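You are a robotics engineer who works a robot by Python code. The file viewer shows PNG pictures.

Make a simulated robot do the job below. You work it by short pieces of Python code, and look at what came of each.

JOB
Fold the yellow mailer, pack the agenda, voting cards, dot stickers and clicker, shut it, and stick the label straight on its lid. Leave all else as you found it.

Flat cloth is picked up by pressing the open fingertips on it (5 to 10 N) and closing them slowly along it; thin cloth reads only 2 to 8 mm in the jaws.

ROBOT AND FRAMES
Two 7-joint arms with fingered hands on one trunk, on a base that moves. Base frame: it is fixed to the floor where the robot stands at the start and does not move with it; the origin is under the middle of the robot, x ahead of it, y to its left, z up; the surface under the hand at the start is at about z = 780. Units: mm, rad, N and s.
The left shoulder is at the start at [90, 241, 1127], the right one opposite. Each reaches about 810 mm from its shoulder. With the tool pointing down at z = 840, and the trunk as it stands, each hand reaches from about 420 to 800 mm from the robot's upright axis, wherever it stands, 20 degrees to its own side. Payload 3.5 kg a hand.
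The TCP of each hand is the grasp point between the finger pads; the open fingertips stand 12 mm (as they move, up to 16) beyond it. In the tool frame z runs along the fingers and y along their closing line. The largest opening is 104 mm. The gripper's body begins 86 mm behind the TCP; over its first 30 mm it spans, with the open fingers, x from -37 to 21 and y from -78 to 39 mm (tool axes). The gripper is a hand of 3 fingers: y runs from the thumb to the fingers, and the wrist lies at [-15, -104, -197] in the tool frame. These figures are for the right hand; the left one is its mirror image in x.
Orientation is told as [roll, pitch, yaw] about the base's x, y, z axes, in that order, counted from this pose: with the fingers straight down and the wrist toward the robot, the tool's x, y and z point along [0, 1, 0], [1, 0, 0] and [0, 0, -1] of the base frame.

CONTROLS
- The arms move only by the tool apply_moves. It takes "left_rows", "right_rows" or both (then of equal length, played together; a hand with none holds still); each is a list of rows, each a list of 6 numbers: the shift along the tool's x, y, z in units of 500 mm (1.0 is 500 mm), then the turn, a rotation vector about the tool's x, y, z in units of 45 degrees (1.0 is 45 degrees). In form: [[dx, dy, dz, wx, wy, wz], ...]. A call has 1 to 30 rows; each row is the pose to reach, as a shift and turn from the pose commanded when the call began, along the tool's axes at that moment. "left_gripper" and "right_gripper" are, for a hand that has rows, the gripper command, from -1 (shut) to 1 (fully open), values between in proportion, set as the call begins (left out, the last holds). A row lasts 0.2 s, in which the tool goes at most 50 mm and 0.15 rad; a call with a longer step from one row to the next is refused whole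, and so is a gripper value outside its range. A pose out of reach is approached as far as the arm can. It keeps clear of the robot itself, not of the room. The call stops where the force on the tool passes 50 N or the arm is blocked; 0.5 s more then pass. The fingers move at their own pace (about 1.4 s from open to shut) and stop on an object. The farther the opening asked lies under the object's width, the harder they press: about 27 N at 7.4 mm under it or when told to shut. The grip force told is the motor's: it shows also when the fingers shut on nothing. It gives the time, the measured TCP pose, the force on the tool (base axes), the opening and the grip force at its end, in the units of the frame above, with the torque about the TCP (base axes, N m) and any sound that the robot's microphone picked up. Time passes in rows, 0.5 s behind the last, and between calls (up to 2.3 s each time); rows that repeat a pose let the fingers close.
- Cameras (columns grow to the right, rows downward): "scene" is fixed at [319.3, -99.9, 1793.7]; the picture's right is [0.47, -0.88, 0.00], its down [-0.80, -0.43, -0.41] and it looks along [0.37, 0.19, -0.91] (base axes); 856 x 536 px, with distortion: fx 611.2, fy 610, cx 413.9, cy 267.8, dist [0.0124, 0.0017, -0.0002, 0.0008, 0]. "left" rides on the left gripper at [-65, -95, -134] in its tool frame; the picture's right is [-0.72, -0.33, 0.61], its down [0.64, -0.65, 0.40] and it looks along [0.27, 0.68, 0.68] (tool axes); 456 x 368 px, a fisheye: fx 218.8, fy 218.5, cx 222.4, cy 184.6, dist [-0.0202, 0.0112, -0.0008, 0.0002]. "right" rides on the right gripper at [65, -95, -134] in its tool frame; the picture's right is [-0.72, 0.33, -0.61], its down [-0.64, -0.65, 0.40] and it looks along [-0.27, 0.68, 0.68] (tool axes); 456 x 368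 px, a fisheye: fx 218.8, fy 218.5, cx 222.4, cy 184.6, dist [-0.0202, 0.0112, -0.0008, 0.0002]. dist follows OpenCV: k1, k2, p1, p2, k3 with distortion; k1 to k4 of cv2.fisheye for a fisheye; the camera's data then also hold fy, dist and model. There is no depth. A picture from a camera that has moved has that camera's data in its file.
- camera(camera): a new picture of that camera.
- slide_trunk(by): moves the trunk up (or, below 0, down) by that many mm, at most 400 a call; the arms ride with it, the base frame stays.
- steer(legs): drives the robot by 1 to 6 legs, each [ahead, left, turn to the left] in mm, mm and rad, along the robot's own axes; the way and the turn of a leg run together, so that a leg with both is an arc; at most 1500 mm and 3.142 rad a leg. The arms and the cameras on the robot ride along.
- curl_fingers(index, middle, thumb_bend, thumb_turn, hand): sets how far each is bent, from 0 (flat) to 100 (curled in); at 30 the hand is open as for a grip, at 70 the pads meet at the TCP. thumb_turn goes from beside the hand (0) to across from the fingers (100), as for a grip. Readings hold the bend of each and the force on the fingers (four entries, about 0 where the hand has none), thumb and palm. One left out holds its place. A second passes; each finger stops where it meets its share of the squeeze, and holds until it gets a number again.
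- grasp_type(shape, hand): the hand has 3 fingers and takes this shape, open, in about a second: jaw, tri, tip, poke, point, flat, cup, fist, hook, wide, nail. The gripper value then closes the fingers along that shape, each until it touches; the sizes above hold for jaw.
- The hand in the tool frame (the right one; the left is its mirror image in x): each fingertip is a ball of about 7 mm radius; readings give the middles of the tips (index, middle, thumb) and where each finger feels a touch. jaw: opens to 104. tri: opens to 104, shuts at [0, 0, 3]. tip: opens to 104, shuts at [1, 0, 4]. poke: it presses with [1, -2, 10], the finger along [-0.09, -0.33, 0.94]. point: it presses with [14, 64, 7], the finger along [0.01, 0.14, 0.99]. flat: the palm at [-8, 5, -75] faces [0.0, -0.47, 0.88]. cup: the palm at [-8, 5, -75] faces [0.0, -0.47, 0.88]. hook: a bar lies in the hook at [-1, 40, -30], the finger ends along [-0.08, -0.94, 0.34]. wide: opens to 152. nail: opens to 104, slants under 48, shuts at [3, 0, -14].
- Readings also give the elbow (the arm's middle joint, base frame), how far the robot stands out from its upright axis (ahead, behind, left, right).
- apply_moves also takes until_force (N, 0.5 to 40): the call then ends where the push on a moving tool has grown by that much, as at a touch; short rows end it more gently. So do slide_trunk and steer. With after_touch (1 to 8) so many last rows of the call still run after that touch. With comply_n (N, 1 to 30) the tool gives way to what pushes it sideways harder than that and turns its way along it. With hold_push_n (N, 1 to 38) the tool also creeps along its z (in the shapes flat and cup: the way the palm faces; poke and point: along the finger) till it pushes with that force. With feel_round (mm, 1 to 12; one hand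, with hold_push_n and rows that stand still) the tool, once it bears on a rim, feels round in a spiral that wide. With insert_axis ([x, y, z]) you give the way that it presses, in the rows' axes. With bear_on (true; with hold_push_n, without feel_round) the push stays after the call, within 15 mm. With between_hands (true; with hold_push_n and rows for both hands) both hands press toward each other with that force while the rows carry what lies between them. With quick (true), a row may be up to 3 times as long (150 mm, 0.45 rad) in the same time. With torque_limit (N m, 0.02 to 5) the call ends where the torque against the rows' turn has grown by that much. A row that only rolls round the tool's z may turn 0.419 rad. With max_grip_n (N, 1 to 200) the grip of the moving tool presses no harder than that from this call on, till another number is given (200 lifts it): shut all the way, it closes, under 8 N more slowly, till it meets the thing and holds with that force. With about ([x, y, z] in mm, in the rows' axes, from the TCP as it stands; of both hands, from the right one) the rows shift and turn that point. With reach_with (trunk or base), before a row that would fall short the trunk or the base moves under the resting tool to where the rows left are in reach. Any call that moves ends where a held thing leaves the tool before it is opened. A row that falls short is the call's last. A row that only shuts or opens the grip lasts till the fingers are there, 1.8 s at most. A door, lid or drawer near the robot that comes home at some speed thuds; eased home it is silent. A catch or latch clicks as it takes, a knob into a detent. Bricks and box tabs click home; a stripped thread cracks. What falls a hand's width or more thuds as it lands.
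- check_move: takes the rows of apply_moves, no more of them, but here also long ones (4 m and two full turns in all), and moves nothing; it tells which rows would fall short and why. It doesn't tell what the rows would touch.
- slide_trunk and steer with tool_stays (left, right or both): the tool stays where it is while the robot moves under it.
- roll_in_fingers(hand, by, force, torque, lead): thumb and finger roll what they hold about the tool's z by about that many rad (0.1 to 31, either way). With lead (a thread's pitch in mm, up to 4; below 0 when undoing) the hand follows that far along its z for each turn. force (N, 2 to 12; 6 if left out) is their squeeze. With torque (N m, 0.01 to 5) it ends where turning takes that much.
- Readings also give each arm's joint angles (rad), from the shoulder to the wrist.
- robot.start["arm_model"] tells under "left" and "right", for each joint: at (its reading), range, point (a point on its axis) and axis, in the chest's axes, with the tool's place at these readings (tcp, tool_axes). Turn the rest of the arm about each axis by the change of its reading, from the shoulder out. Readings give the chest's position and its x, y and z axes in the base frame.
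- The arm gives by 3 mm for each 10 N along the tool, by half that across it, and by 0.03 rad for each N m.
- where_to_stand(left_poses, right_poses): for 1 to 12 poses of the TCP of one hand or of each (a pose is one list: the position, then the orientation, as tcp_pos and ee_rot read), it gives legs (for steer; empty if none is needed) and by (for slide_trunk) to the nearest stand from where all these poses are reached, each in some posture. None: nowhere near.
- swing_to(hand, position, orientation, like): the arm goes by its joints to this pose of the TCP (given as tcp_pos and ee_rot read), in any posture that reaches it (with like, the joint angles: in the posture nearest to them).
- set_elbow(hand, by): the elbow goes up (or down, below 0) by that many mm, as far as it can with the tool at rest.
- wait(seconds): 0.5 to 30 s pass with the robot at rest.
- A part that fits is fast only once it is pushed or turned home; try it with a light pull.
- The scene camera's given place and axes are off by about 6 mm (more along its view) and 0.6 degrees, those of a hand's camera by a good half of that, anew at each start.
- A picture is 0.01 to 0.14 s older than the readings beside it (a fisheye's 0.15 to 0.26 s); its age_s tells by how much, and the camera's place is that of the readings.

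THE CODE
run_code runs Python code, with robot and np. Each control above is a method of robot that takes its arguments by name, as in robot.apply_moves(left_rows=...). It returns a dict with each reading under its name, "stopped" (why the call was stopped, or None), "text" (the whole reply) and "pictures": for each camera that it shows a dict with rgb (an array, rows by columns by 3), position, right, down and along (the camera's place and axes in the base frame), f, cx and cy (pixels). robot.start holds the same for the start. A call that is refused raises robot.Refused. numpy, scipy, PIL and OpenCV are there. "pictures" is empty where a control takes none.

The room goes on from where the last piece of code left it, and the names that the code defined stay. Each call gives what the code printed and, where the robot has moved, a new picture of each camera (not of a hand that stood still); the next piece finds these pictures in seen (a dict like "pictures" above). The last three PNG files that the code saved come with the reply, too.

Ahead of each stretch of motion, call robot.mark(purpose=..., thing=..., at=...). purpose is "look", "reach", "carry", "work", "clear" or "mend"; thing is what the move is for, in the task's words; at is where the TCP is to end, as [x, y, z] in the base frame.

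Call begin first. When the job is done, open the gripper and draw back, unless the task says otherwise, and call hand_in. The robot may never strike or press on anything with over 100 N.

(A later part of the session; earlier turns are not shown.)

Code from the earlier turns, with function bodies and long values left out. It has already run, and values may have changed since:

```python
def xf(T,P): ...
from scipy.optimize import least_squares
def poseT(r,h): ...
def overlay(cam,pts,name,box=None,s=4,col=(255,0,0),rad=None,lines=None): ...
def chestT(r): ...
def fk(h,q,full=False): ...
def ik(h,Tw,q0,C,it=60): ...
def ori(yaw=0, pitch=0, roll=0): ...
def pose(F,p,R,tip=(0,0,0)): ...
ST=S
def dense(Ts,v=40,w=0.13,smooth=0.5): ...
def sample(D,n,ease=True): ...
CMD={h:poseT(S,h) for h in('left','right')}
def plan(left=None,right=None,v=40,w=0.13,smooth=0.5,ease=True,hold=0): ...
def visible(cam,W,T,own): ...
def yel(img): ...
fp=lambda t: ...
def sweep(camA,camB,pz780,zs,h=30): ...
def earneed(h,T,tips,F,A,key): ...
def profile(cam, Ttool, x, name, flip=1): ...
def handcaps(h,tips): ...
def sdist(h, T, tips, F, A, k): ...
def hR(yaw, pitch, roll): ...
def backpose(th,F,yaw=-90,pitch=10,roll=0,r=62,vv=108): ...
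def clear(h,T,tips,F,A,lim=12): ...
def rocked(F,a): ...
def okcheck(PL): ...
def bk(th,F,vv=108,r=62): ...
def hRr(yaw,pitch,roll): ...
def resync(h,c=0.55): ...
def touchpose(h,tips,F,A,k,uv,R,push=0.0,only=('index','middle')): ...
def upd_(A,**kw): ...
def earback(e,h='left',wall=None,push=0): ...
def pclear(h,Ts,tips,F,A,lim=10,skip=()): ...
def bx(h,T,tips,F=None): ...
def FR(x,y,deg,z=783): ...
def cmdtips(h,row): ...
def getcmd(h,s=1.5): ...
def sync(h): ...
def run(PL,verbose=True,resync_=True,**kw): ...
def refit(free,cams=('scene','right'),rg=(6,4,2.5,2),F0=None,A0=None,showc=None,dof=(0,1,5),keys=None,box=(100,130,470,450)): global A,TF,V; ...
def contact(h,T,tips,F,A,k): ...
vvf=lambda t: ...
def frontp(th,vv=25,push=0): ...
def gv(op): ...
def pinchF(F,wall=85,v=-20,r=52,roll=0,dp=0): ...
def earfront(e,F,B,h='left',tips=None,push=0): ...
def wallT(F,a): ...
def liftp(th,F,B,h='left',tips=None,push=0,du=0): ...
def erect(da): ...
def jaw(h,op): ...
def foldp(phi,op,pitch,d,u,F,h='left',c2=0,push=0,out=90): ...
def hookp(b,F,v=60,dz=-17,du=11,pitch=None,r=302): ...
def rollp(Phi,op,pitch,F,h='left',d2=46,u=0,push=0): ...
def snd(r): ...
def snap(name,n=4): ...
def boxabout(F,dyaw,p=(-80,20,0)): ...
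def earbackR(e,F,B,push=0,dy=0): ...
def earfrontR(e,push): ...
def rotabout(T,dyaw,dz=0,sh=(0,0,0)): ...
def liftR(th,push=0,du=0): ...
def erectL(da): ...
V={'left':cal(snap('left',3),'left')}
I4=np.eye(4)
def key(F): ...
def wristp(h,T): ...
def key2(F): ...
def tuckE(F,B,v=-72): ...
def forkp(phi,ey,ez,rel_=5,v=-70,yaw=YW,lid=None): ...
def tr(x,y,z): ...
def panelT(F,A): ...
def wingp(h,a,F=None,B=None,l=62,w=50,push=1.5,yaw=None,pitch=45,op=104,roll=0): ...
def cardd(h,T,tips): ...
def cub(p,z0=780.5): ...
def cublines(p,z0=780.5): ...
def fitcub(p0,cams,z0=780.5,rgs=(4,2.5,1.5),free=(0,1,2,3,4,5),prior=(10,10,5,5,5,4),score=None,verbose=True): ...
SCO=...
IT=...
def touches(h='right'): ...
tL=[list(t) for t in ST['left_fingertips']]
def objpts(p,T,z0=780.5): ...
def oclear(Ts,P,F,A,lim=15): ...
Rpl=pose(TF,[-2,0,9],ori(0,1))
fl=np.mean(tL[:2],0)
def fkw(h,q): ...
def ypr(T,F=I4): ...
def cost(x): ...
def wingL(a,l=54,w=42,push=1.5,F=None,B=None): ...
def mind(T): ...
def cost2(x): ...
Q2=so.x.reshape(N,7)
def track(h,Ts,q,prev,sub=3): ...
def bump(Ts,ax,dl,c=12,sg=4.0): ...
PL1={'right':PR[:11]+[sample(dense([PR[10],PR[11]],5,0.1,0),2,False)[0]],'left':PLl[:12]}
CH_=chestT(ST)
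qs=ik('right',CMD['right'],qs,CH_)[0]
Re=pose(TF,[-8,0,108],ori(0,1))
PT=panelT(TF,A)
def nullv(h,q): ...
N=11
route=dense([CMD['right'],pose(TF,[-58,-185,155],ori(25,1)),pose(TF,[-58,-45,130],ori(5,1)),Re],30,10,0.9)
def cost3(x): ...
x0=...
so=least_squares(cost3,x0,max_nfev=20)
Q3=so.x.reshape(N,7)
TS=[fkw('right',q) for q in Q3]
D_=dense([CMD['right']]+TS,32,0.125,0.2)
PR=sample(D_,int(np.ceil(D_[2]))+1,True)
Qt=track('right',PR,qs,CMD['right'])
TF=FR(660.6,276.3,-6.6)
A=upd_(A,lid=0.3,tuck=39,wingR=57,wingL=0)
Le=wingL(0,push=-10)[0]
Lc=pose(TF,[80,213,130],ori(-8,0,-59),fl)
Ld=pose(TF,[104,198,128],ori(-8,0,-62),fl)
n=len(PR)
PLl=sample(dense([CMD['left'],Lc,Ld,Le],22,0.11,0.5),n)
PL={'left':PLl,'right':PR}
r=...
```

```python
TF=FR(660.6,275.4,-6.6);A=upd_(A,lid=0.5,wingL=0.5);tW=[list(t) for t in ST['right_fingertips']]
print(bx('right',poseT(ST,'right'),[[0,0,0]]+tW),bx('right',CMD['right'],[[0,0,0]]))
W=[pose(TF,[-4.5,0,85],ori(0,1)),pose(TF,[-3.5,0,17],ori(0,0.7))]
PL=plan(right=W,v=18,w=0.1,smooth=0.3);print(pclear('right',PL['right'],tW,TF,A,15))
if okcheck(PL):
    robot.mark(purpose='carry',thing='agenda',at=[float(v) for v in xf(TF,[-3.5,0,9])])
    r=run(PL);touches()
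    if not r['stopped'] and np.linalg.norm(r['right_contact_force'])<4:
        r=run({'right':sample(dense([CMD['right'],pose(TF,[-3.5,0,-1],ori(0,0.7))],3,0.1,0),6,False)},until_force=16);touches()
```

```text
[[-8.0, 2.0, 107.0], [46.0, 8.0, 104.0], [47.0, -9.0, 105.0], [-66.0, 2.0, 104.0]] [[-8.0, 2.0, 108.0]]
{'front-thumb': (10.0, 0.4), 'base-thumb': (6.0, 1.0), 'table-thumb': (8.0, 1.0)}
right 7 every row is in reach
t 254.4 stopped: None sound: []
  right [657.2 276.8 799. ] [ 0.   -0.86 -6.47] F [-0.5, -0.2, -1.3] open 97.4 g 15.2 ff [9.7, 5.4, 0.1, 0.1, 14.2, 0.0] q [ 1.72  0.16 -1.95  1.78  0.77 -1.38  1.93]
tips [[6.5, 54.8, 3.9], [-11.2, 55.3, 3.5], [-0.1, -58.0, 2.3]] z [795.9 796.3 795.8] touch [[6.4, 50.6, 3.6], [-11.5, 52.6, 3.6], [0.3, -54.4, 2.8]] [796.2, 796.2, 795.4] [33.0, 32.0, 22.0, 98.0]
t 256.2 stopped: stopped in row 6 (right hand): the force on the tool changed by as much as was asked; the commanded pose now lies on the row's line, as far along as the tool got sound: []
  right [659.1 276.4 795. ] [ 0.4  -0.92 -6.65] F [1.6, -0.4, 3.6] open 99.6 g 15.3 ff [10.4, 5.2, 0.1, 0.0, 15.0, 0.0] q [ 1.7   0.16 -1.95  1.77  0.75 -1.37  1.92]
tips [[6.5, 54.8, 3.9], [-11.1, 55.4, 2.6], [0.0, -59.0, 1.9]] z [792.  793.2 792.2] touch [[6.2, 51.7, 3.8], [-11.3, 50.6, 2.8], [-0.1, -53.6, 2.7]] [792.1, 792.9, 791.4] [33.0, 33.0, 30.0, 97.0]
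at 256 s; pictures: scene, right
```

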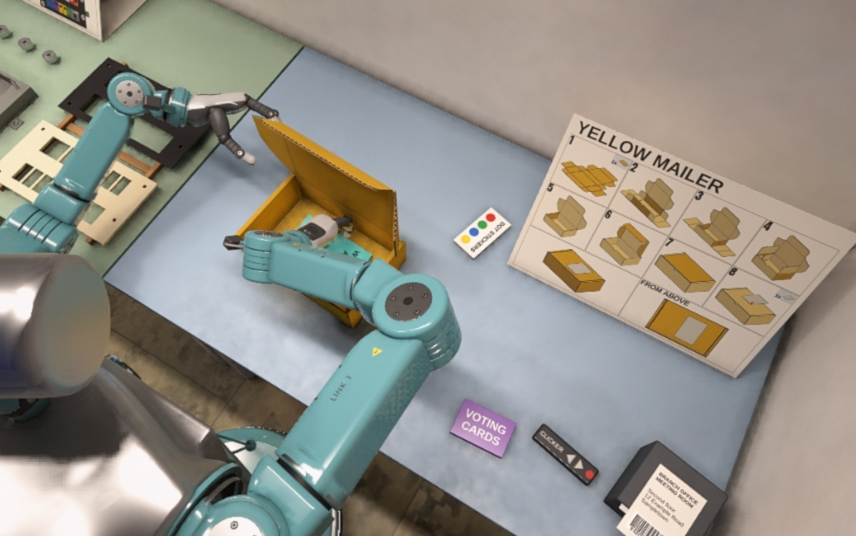

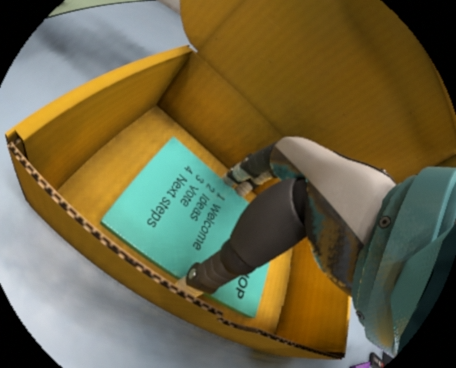

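```python
Rp=CMD['right'].copy();Rp[2,3]-=7
SW=[wingL(a)[0] for a in (0,15,30,50,70,90,110,124)]
PLl=[CMD['left']]+plan(left=SW,v=13,w=0.1,smooth=0.3,hold=1)['left'];n=len(PLl)
PL={'left':PLl,'right':sample(dense([CMD['right'],Rp],3,0.1,0),2,False)+[Rp]*(n-2)}
if okcheck(PL):
    robot.mark(purpose='work',thing='left wing of the yellow mailer',at=[float(v) for v in SW[-1][:3,3]])
    r=run(PL);touches('left');touches()
    refit(['lid','wingL'],cams=('scene','left','right'),A0=upd_(A,wingL=120,lid=4),showc=('scene','left','right'),rg=(9,6,3,2),box=(180,60,480,350))
```

```text
left 12 every row is in reach
right 12 every row is in reach
!! off by right [8.36 0.01]
t 259.1 stopped: None sound: []
  left [674.4 372.1 913.2] [-58.38  -0.11   1.26] F [-0.4, 1.8, -0.6] open 49.1 g 0.1 ff [1.7, 0.1, 0.2, 0.0, 0.0, 0.1] q [ 0.42  0.45 -0.19  2.11  0.92 -1.08  0.92]
  right [658.  276.9 794.1] [ 0.23 -0.92 -6.59] F [-0.3, -0.7, 13.6] open 94.2 g 15.2 ff [10.7, 7.6, 0.0, 0.0, 15.7, 0.1] q [ 1.7   0.16 -1.95  1.76  0.75 -1.37  1.92]
tips [[-6.3, 28.7, 4.9], [11.7, 32.1, 4.4], [-0.2, -33.5, 3.1]] z [916.1 901.  911.7] touch [[-10.3, 31.3, 12.3], None, None] [915.6, None, None] [53.0, 51.0, 50.0, 100.0]
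tips [[6.5, 54.8, 3.9], [-11.1, 55.4, 2.6], [0.0, -59.0, 1.9]] z [791.1 792.3 791.3] touch [[5.7, 51.0, 2.7], [-10.9, 53.4, 7.5], [-0.2, -54.2, 0.8]] [792.2, 787.4, 792.4] [33.0, 33.0, 34.0, 97.0]
fit [659.4 276.2 783.    0.    0.   -6.4] {'lid': (np.float64(-0.0), 0.1), 'wingL': (np.float64(124.5), 0.4)} n [330, 360, 287] med 0.74
at 259 s; pictures: scene, left, s.png, l.png, r.png
```

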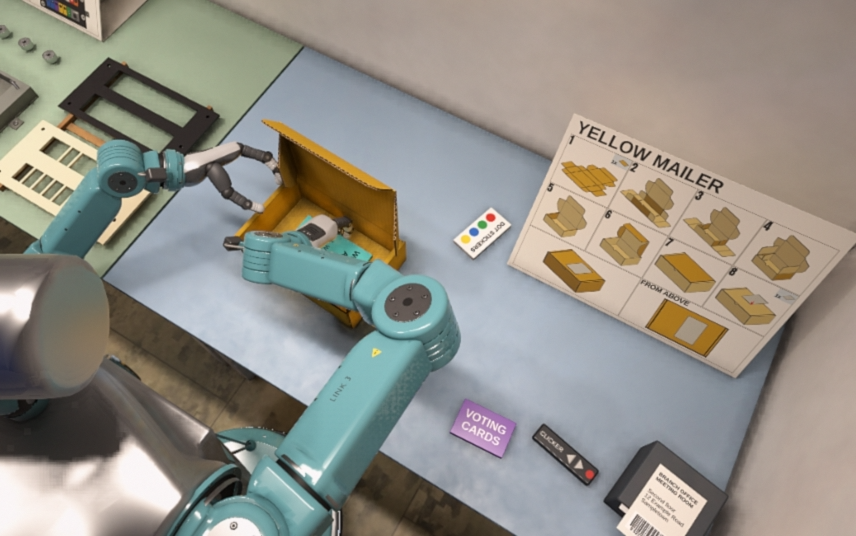

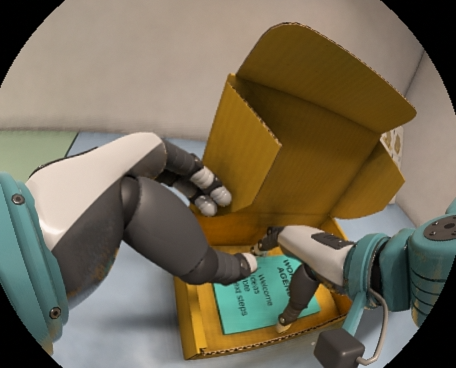

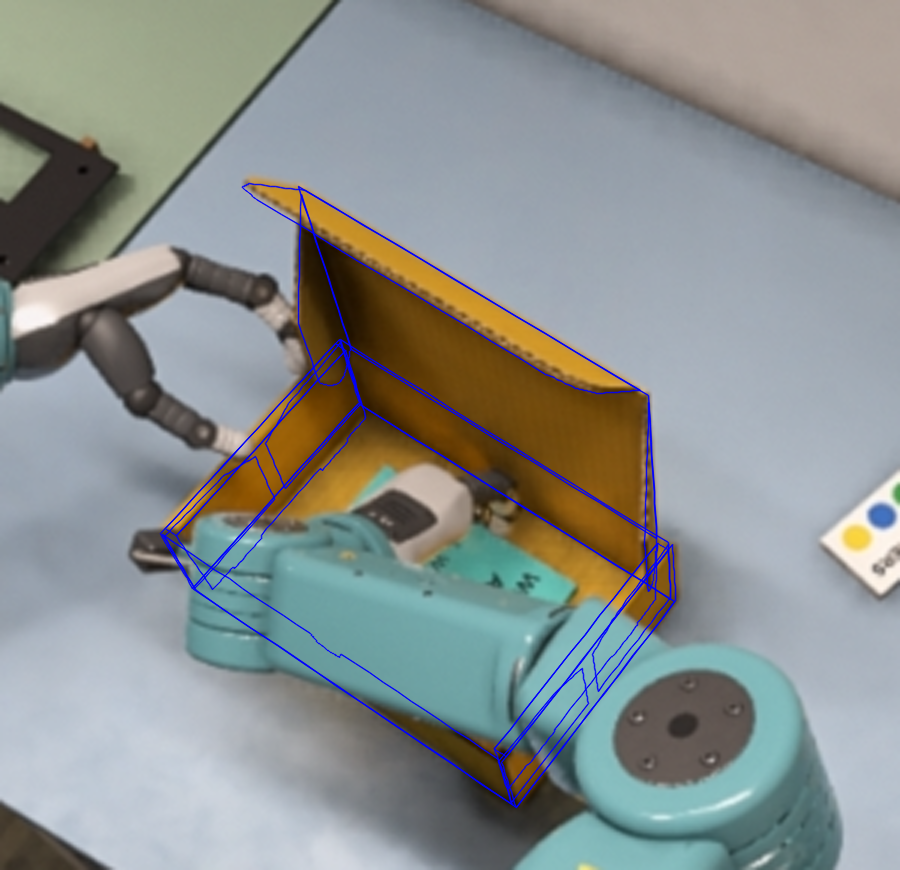

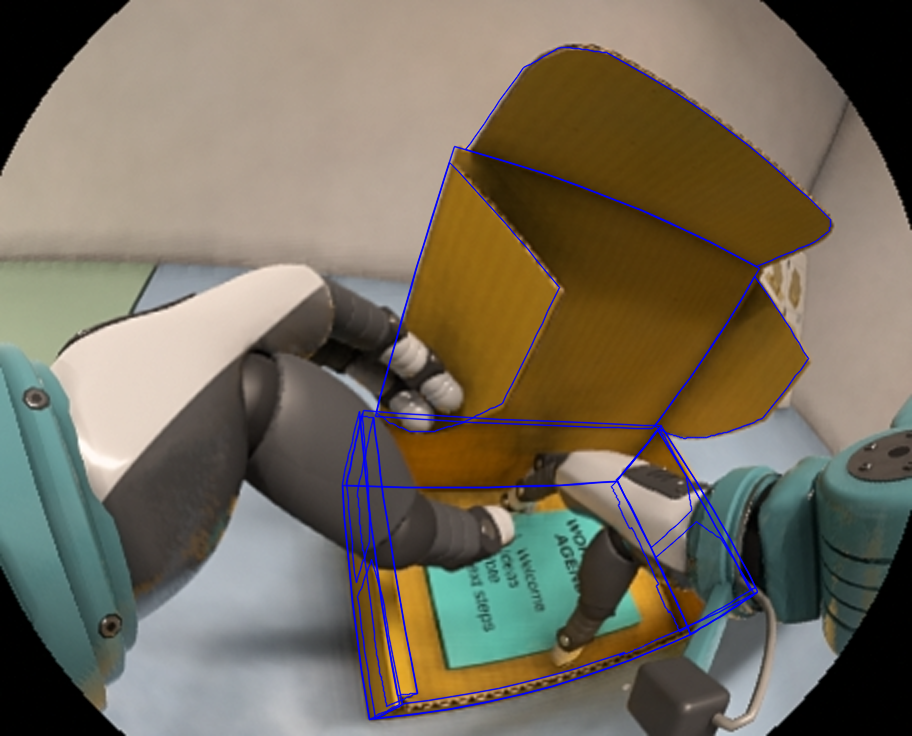

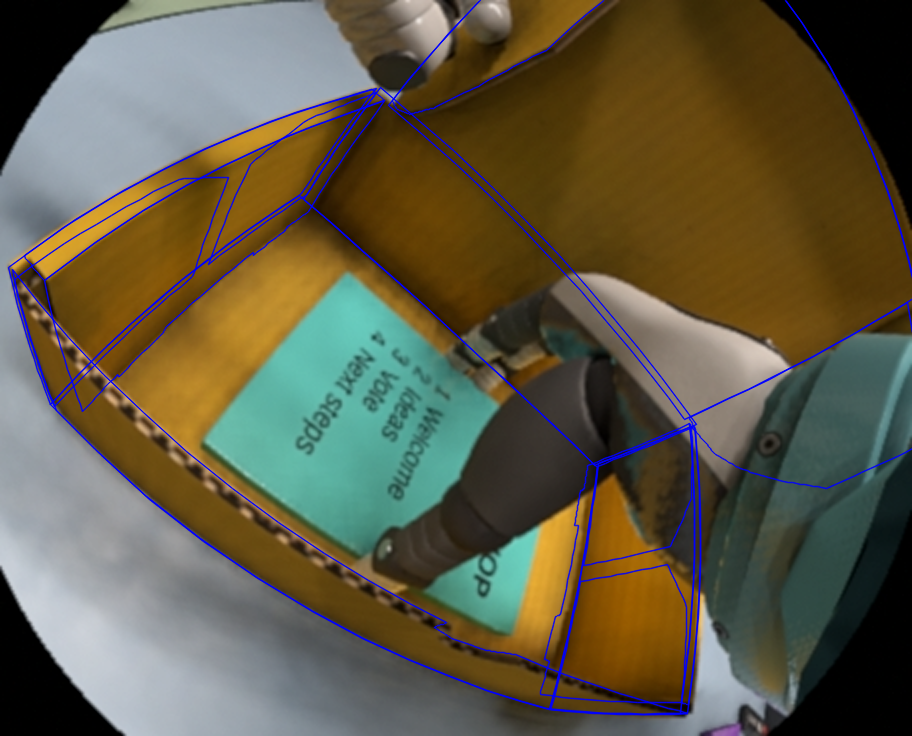

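```python
TF=FR(659.8,275.8,-6.5);A=upd_(A,lid=0,wingL=68,wingR=57,tuck=39);CH_=chestT(ST)
def wtips(op):
    y=7+op/2;z=np.interp(op,[0,50,104,120,150],[4,4.4,3,-0.5,-13]);return [[6,y-1,z],[-11,y,z+0.5],[0,-y-0.5,z-1.3]]
def gw(op): return float(np.clip(op/76-1,-1,1))
cd=IT['cards'];GC=pose(I4,[cd[0],cd[1],835],ori(cd[2]-90,0),(-1,0,0))
Rup=pose(TF,[-4,0,100],ori(0,0.7))
WP=[Rup,pose(TF,[-55,-60,112],ori(3,-6)),pose(TF,[-62,-165,108],ori(10,-16)),pose(TF,[-62,-290,85],ori(12,-14)),GC]
CM0=CMD['right'].copy();CMD['right']=pose(TF,[-3,0,24],ori(0,0.7));PRb=plan(right=WP,v=36,w=0.12,smooth=0.45)['right'];R24=CMD['right'];CMD['right']=CM0
Qt=track('right',PRb,np.array(ST['right_joint angles']),R24)
for q,T in zip(Qt,PRb): print(q.round(2),bx('right',T,[[0,0,0]]),ypr(T,TF),clear('right',T,wtips(110),TF,A,15))
okcheck({'right':PRb})
```

```text
[ 1.75  0.17 -1.91  1.81  0.81 -1.41  1.89  0.04] [[-3.0, -0.0, 41.0]] [0.0, 1.0, -0.0] ['front-thumb 6', 'back-middle 14', 'lid-middle1 13']
[ 1.82  0.19 -1.86  1.85  0.89 -1.44  1.87  0.  ] [[-4.0, -0.0, 74.0]] [0.0, 1.0, -0.0] ['front-thumb 8', 'back-middle 15', 'lid-middle1 13']
[ 1.86  0.23 -1.82  1.91  0.95 -1.47  1.84  0.09] [[-11.0, -9.0, 99.0]] [0.0, -0.0, -0.0] []
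[ 1.89  0.32 -1.8   2.02  1.   -1.48  1.83  0.1 ] [[-31.0, -32.0, 106.0]] [2.0, -3.0, -0.0] []
[ 1.9   0.41 -1.79  2.13  1.05 -1.47  1.8   0.  ] [[-50.0, -59.0, 111.0]] [3.0, -6.0, -0.0] []
[ 1.91  0.54 -1.8   2.19  1.09 -1.42  1.71  0.  ] [[-57.0, -90.0, 111.0]] [5.0, -9.0, -0.0] []
[ 1.92  0.66 -1.81  2.22  1.14 -1.37  1.57  0.  ] [[-59.0, -124.0, 110.0]] [7.0, -12.0, -0.0] ['outR-middle 12', 'topR-middle 12', 'inR-index 13']
[ 1.93  0.78 -1.82  2.23  1.19 -1.32  1.42  0.  ] [[-61.0, -158.0, 108.0]] [9.0, -15.0, -0.0] ['wingR-middle1 7']
[ 1.93  0.91 -1.84  2.26  1.2  -1.29  1.31  0.  ] [[-62.0, -191.0, 103.0]] [10.0, -16.0, 0.0] []
[ 1.93  1.03 -1.87  2.28  1.17 -1.25  1.22  0.  ] [[-62.0, -224.0, 97.0]] [11.0, -15.0, 0.0] []
[ 1.93  1.15 -1.89  2.29  1.15 -1.2   1.1   0.  ] [[-62.0, -257.0, 91.0]] [11.0, -15.0, 0.0] []
[ 1.92  1.27 -1.91  2.3   1.13 -1.16  1.    0.  ] [[-64.0, -290.0, 84.0]] [12.0, -13.0, -0.0] []
[ 1.9   1.42 -1.94  2.35  1.04 -1.09  0.94  0.  ] [[-72.0, -322.0, 75.0]] [11.0, -10.0, -0.0] []
[ 1.87  1.58 -1.97  2.38  0.94 -0.99  0.88  0.  ] [[-81.0, -353.0, 66.0]] [10.0, -6.0, -0.0] []
[ 1.84  1.73 -2.    2.38  0.86 -0.87  0.81  0.  ] [[-90.0, -384.0, 57.0]] [9.0, -2.0, -0.0] []
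[ 1.83  1.8  -2.01  2.37  0.83 -0.79  0.77  0.08] [[-95.0, -400.0, 52.0]] [8.0, -0.0, 0.0] []
right 16 every row is in reach
at 259 s; pictures: scene
```

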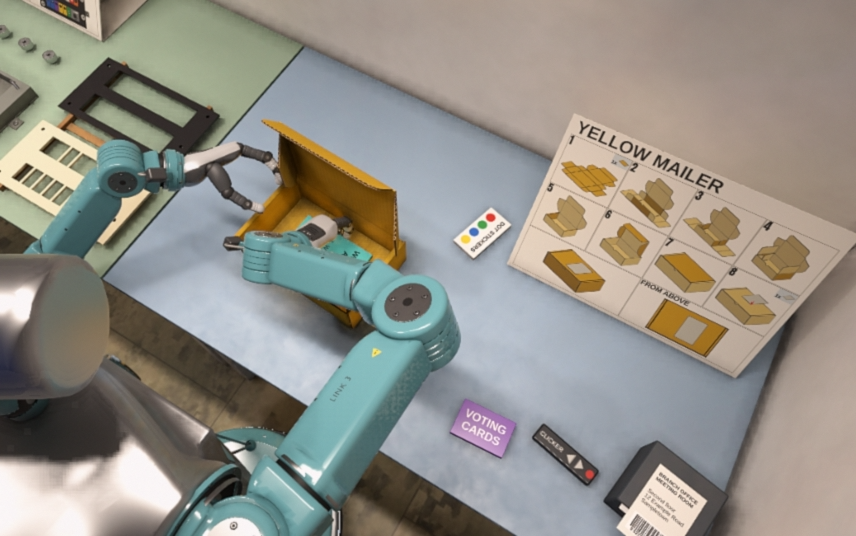

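```python
Lw=CMD['left'].copy();Lw[:3,3]+=TF[:3,:3]@[-8,75,0]
PLl=plan(left=[Lw],v=18,w=0.1)['left'];n=len(PLl)
Ru=CMD['right'].copy();Ru[2,3]=795.5
PL={'left':PLl+[Lw],'right':[CMD['right']]*(n-2)+sample(dense([CMD['right'],Ru],3,0.1,0),2,False)+[Ru]}
robot.mark(purpose='clear',thing='agenda and left wing',at=[float(v) for v in Lw[:3,3]])
r=run(PL,right_gripper=gw(111));touches()
print(bx('right',poseT(ST,'right'),ST['right_fingertips']))
refit(['lid','wingL'],cams=('scene','left','right'),showc=('left','right'),rg=(9,6,3,2),box=(180,60,480,350))
```

```text
t 262.6 stopped: None sound: []
  left [677.1 447.9 915. ] [-58.44   0.11   1.26] F [-0.1, 0.6, 0.3] open 49.9 g 0.0 ff [0.0, 0.0, 0.0, 0.1, 0.1, 0.1] q [ 0.36  0.59 -0.02  2.05  1.18 -1.06  0.76]
  right [656.8 275.4 794.9] [-0.23 -0.57 -6.53] F [0.2, -0.1, 0.3] open 107.1 g 0.0 ff [0.3, 0.1, 0.1, 0.1, 0.0, 0.0] q [ 1.7   0.16 -1.94  1.77  0.76 -1.38  1.91]
tips [[6.5, 57.2, 2.9], [-10.6, 61.6, 1.9], [-0.1, -62.0, -0.4]] z [792.5 793.7 794.7] touch [None, None, None] [None, None, None] [30.0, 28.0, 35.0, 97.0]
[[54.0, 6.0, 10.0], [59.0, -11.0, 11.0], [-65.0, -1.0, 12.0]]
fit [659.2 257.3 783.    0.    0.  -11.1] {'lid': (np.float64(0.1), 0.1), 'wingL': (np.float64(57.4), 0.3)} n [344, 450, 265] med 0.67
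at 263 s; pictures: scene, right, left, l.png, r.png
```

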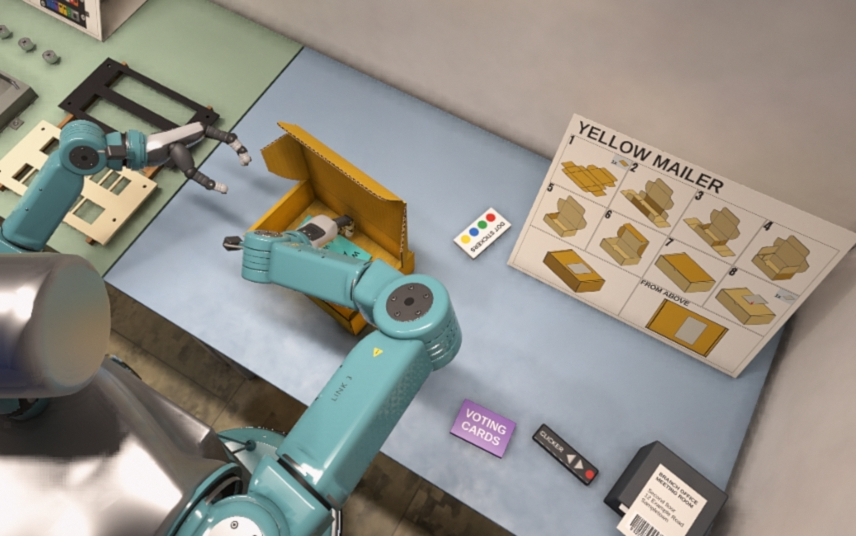

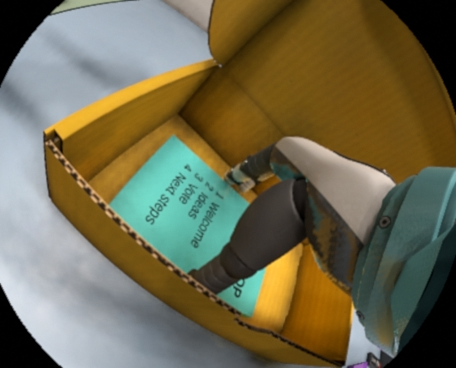

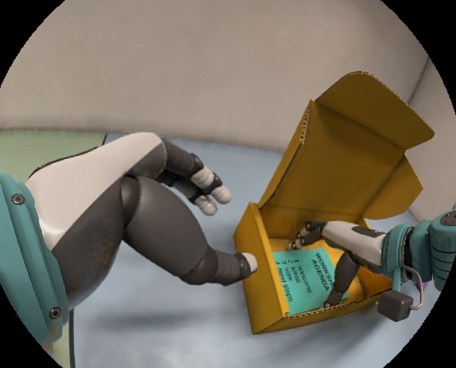

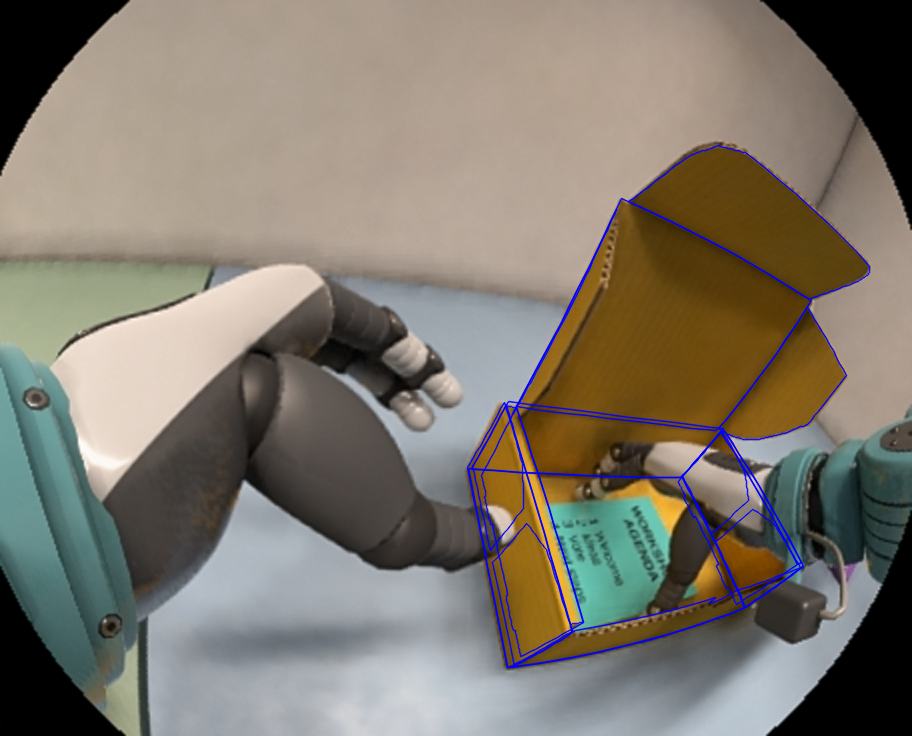

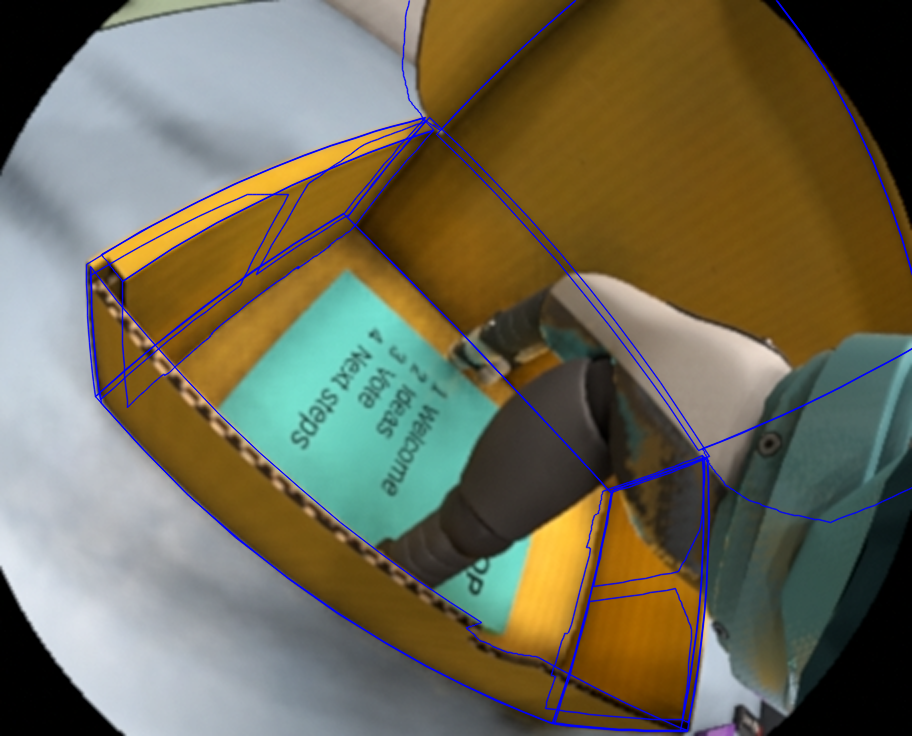

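```python
refit(['lid','wingL','wingR','front'],cams=('scene','left','right'),A0=upd_(A,wingL=68),showc=('scene','right'),rg=(4,2.5,2),box=(180,60,480,350))
Tr=poseT(ST,'right');p0=[Tr[0,3],Tr[1,3],-96.5,149,106,7]
agb=fitcub(p0,[V['right'],V['left']],z0=783.5,free=(0,1,2,5),score=SCO['agenda'])
print(xf(np.linalg.inv(TF),cub(agb,783.5)[:4]).round())
tW=[list(t) for t in ST['right_fingertips']];print(bx('right',Tr,[[0,0,0]]+tW),clear('right',Tr,tW,TF,A,20),ypr(Tr,TF))
```

```text
fit [659.3 257.2 783.    0.    0.  -11.2] {'lid': (np.float64(0.1), 0.1), 'wingL': (np.float64(64.0), 0.3), 'wingR': (np.float64(59.2), 0.5), 'front': (np.float64(89.3), 0.2)} n [353, 436, 271] med 0.64
[655.9 276.3 -97.  149.  106.    6.8] 56 0.21
[[ 51. -52.   7.]
 [-55. -60.   7.]
 [-65.  89.   7.]
 [ 40.  96.   7.]]
[[-6.0, 17.0, 12.0], [50.0, 28.0, 10.0], [56.0, 12.0, 11.0], [-68.0, 12.0, 12.0]] ['base-index 2', 'front-thumb 4', 'back-middle1 14', 'lid-middle1 19', 'table-index 5'] [5.0, 1.0, -0.0]
at 263 s; pictures: s.png, r.png
```

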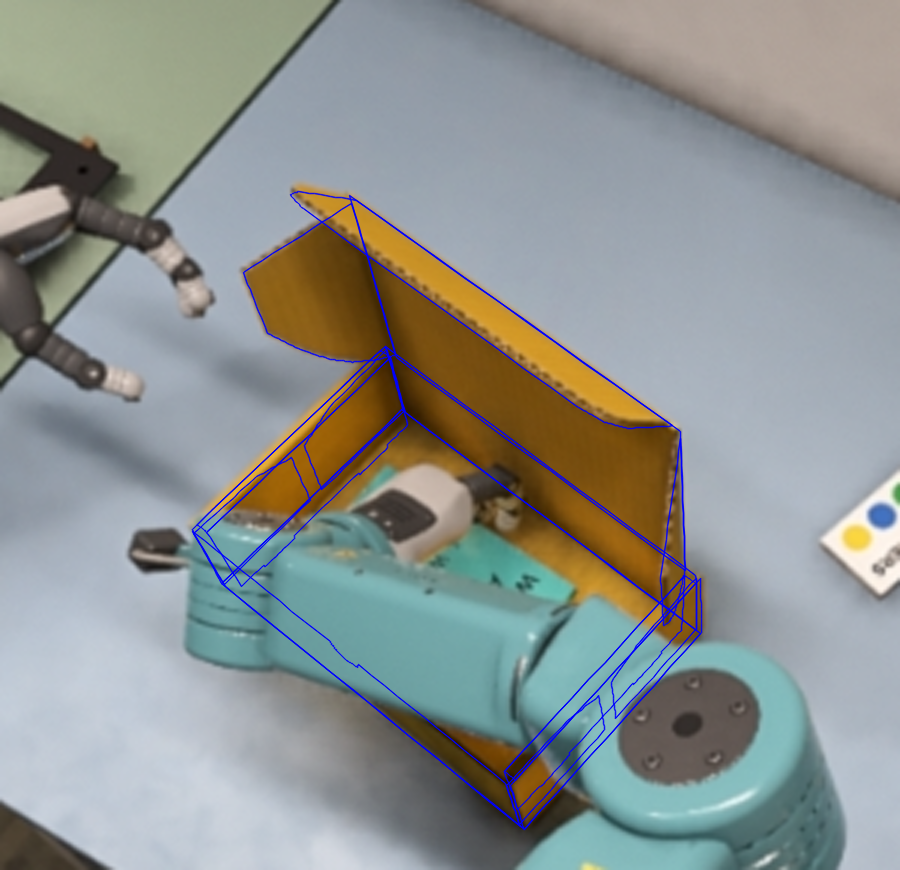

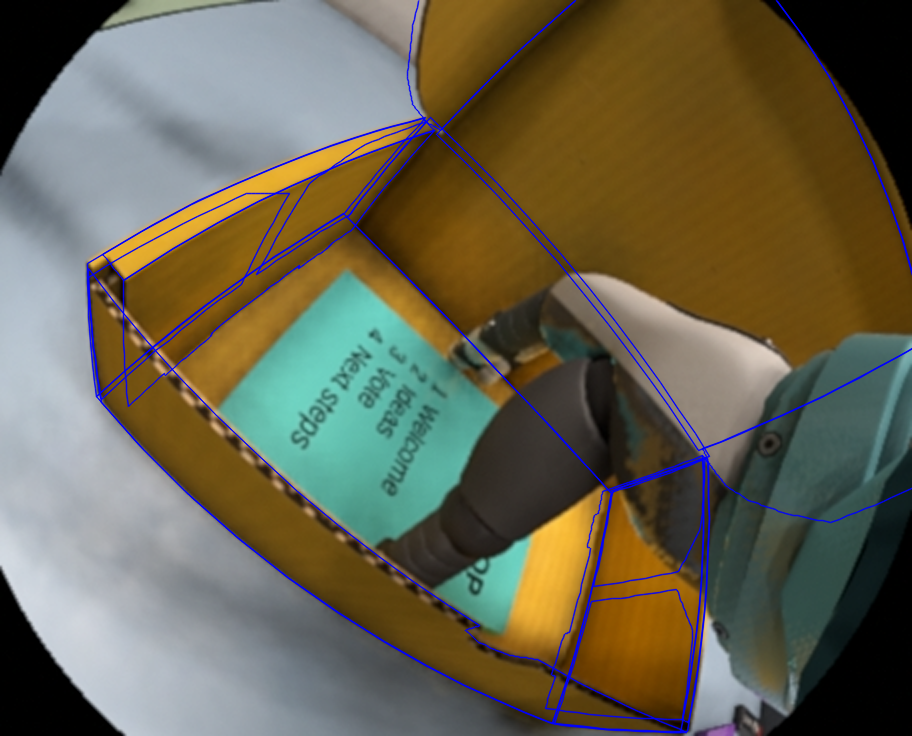

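```python
A=upd_(A,wingL=66,wingR=58,front=89.5,lid=0)
WP=[pose(TF,[-5,17,30],ori(4,0.7)),pose(TF,[-2.5,17,60],ori(3,0.7)),pose(TF,[-3,17,108],ori(3,0.7)),pose(TF,[-62,-55,120],ori(5,-6)),pose(TF,[-74,-165,118],ori(13,-16)),pose(TF,[-55,-295,88],ori(16,-14)),GC]
PR=plan(right=WP,v=34,w=0.12,smooth=0.35)['right']
Qt=track('right',PR,np.array(ST['right_joint angles']),CMD['right'])
for q,T in zip(Qt,PR): print(q.round(2),bx('right',T,[[0,0,0]]),clear('right',T,tW,TF,A,15))
PL={'right':PR}
if okcheck(PL):
    robot.mark(purpose='reach',thing='voting cards',at=[float(cd[0]),float(cd[1]),792.])
    r=run(PL);print(r['right_elbow'])
    refit(['lid','wingL','wingR'],cams=('scene','left','right'),showc=('scene','left'),rg=(4,2.5,2),box=(180,60,680,500))
    RC5=V['right'];fitcub(cd,[RC5],free=(0,1,2),score=SCO['cards'])
    overlay(RC5,[],'r.png',None,2.5,lines=cublines(cd)+cublines(IT['clicker']))
```

```text
[ 1.73  0.17 -1.92  1.79  0.79 -1.4   1.9   0.04] [[-5.0, 17.0, 29.0]] ['front-thumb 5', 'back-middle1 13', 'lid-middle1 13']
[ 1.79  0.18 -1.87  1.82  0.86 -1.45  1.88  0.  ] [[-3.0, 17.0, 62.0]] ['front-thumb 7', 'back-middle 13', 'lid-middle1 12']
[ 1.85  0.2  -1.82  1.85  0.93 -1.48  1.86  0.  ] [[-3.0, 16.0, 95.0]] ['lid-middle1 12']
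[ 1.88  0.25 -1.79  1.94  0.98 -1.51  1.85  0.05] [[-16.0, 1.0, 111.0]] []
[ 1.89  0.34 -1.78  2.06  1.02 -1.52  1.86  0.08] [[-37.0, -25.0, 115.0]] []
[ 1.91  0.42 -1.77  2.17  1.07 -1.53  1.86  0.1 ] [[-57.0, -51.0, 119.0]] []
[ 1.92  0.54 -1.77  2.25  1.1  -1.49  1.78  0.  ] [[-65.0, -82.0, 119.0]] []
[ 1.93  0.68 -1.77  2.29  1.15 -1.44  1.66  0.  ] [[-69.0, -116.0, 119.0]] []
[ 1.94  0.81 -1.78  2.33  1.2  -1.39  1.52  0.  ] [[-72.0, -149.0, 118.0]] []
[ 1.94  0.94 -1.8   2.35  1.21 -1.35  1.39  0.  ] [[-71.0, -182.0, 114.0]] []
[ 1.93  1.06 -1.83  2.37  1.18 -1.31  1.27  0.  ] [[-67.0, -214.0, 107.0]] []
[ 1.93  1.19 -1.85  2.37  1.16 -1.26  1.15  0.  ] [[-62.0, -246.0, 99.0]] []
[ 1.92  1.31 -1.87  2.35  1.15 -1.2   1.01  0.  ] [[-58.0, -278.0, 92.0]] []
[ 1.9   1.44 -1.9   2.36  1.09 -1.13  0.92  0.  ] [[-57.0, -310.0, 82.0]] []
[ 1.86  1.59 -1.93  2.39  0.98 -1.02  0.86  0.  ] [[-60.0, -341.0, 70.0]] []
[ 1.83  1.73 -1.97  2.39  0.87 -0.87  0.8   0.  ] [[-63.0, -372.0, 58.0]] []
[ 1.81  1.8  -2.    2.37  0.83 -0.79  0.77  0.11] [[-65.0, -388.0, 52.0]] []
right 17 every row is in reach
t 266.3 stopped: None sound: []
  right [ 519.9 -109.1  835.6] [ 0.29 -0.17  2.01] F [0.0, 0.4, -0.3] open 107.3 g 0.0 ff [0.1, 0.1, 0.0, 0.0, 0.0, 0.0] q [ 1.74  1.8  -1.92  2.38  0.84 -0.78  0.78]
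[176.3, -251.4, 1115.2]
fit [659.1 258.4 783.    0.    0.  -11.2] {'lid': (np.float64(0.0), 0.1), 'wingL': (np.float64(65.1), 0.4), 'wingR': (np.float64(59.5), 0.7)} n [486, 555, 145] med 0.76
[ 517.  -114.9   91.9   89.8   59.6   12.3] 37 0.23
at 266 s; pictures: scene, right, s.png, l.png, r.png
```

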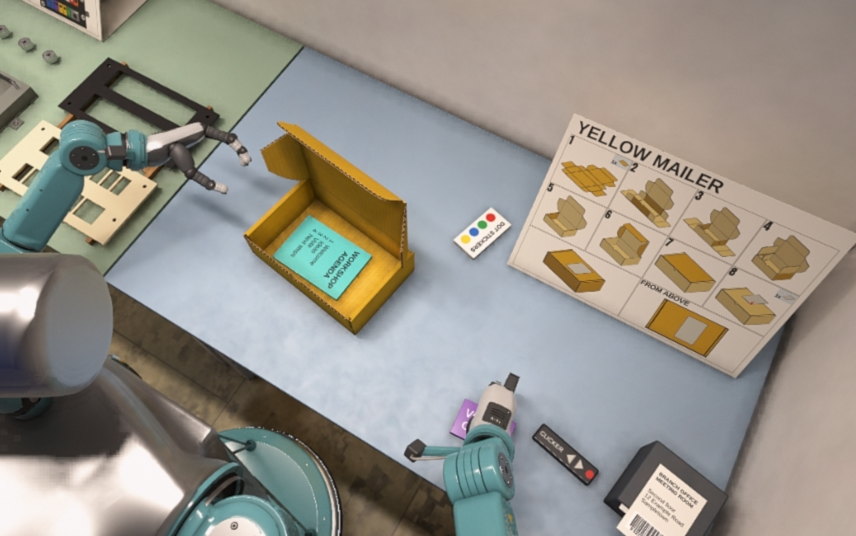

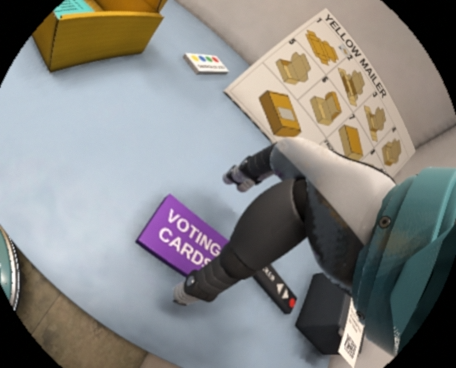

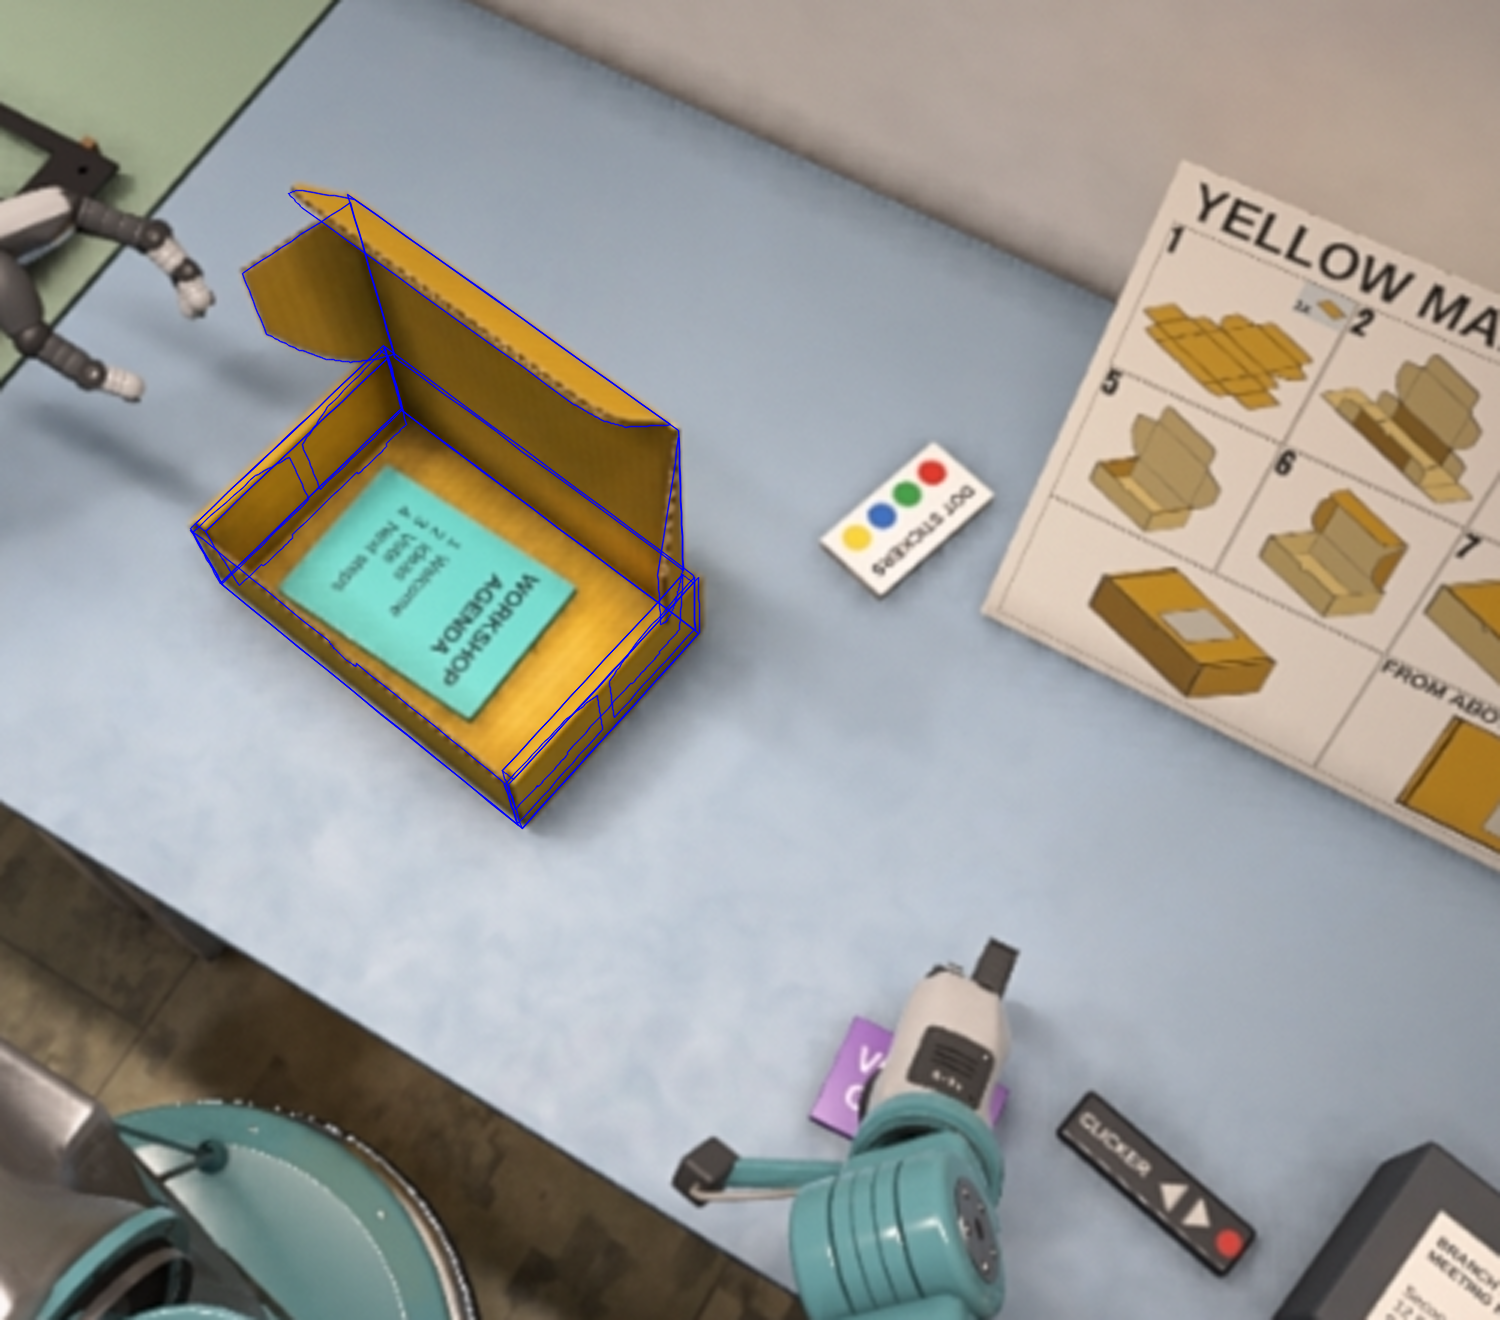

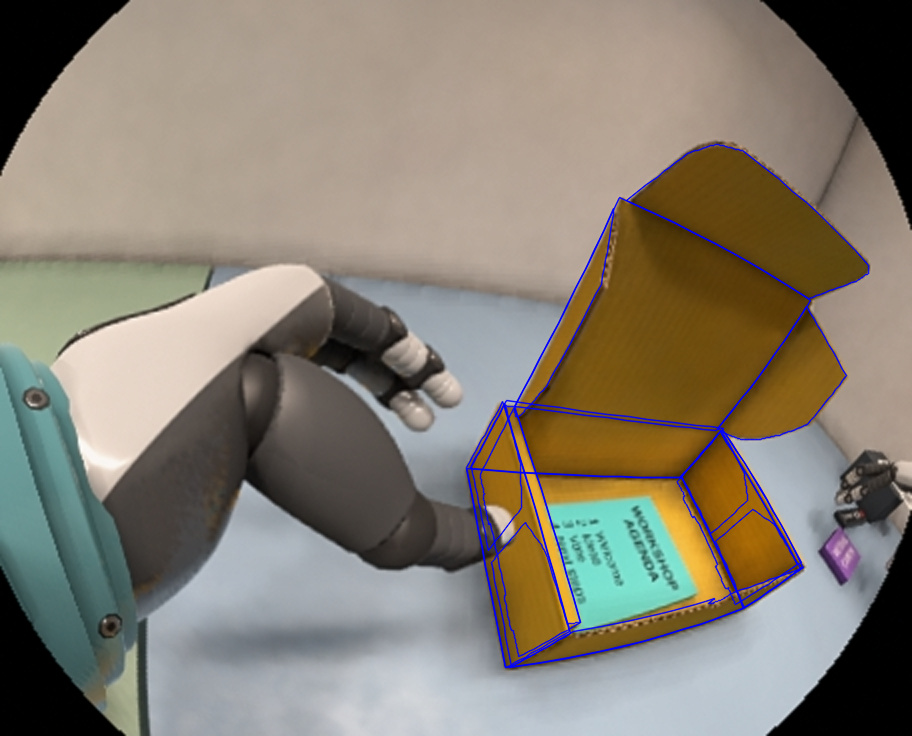

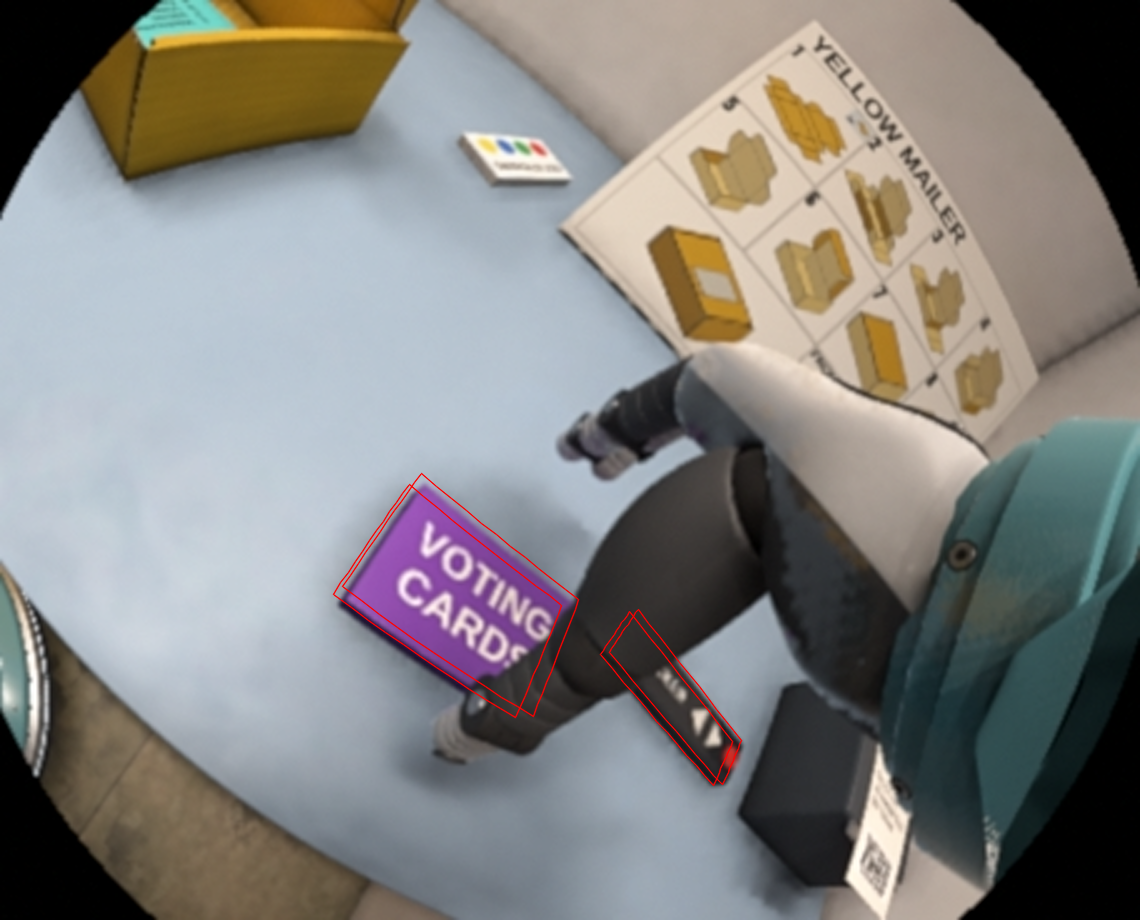

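```python
cdh=np.array(cd);cdh[:2]=(517.8,-114.0)
off=poseT(ST,'right')[:3,3]-CMD['right'][:3,3];print(off.round(1))
G1=pose(I4,[cdh[0],cdh[1],793],ori(cd[2]-90,1),(-1,-0.5,0))
PL=plan(right=[G1],v=11,w=0.1)
robot.mark(purpose='reach',thing='voting cards',at=[float(v) for v in G1[:3,3]])
r=run(PL,right_gripper=gw(76));touches()
if not r['stopped'] and abs(r['right_contact_force'][2])<8:
    r=run({'right':[CMD['right']]},right_gripper=-1.0,max_grip_n=15);touches()
```

```text
[0.2 1.4 0.8]
t 267.8 stopped: None sound: []
  right [ 519.1 -113.7  794.2] [ 0.   -1.2   1.83] F [1.3, 0.2, -0.1] open 75.7 g 0.0 ff [0.1, 0.1, 0.0, 0.1, 0.0, 0.0] q [ 1.69  1.75 -2.06  2.32  0.58 -0.66  0.96]
tips [[5.9, 45.1, 3.1], [-11.4, 45.2, 3.7], [1.2, -46.5, 3.6]] z [792.  791.4 789.6] touch [None, None, None] [None, None, None] [41.0, 40.0, 42.0, 98.0]
t 269.1 stopped: None sound: []
  right [ 518.9 -113.8  794.2] [-0.11 -1.2   1.83] F [0.2, 0.5, 0.5] open 55.8 g 14.9 ff [5.3, 3.1, 0.0, 0.1, 8.7, 0.0] q [ 1.69  1.75 -2.06  2.32  0.58 -0.66  0.96]
tips [[5.7, 34.8, 4.7], [-11.0, 35.2, 4.1], [-0.8, -34.9, 3.1]] z [790.2 790.9 790.4] touch [[6.1, 30.4, 4.3], [-10.8, 30.2, 4.0], [0.2, -29.7, 3.1]] [790.5, 790.9, 790.5] [48.0, 48.0, 49.0, 100.0]
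at 269 s; pictures: scene, right
```

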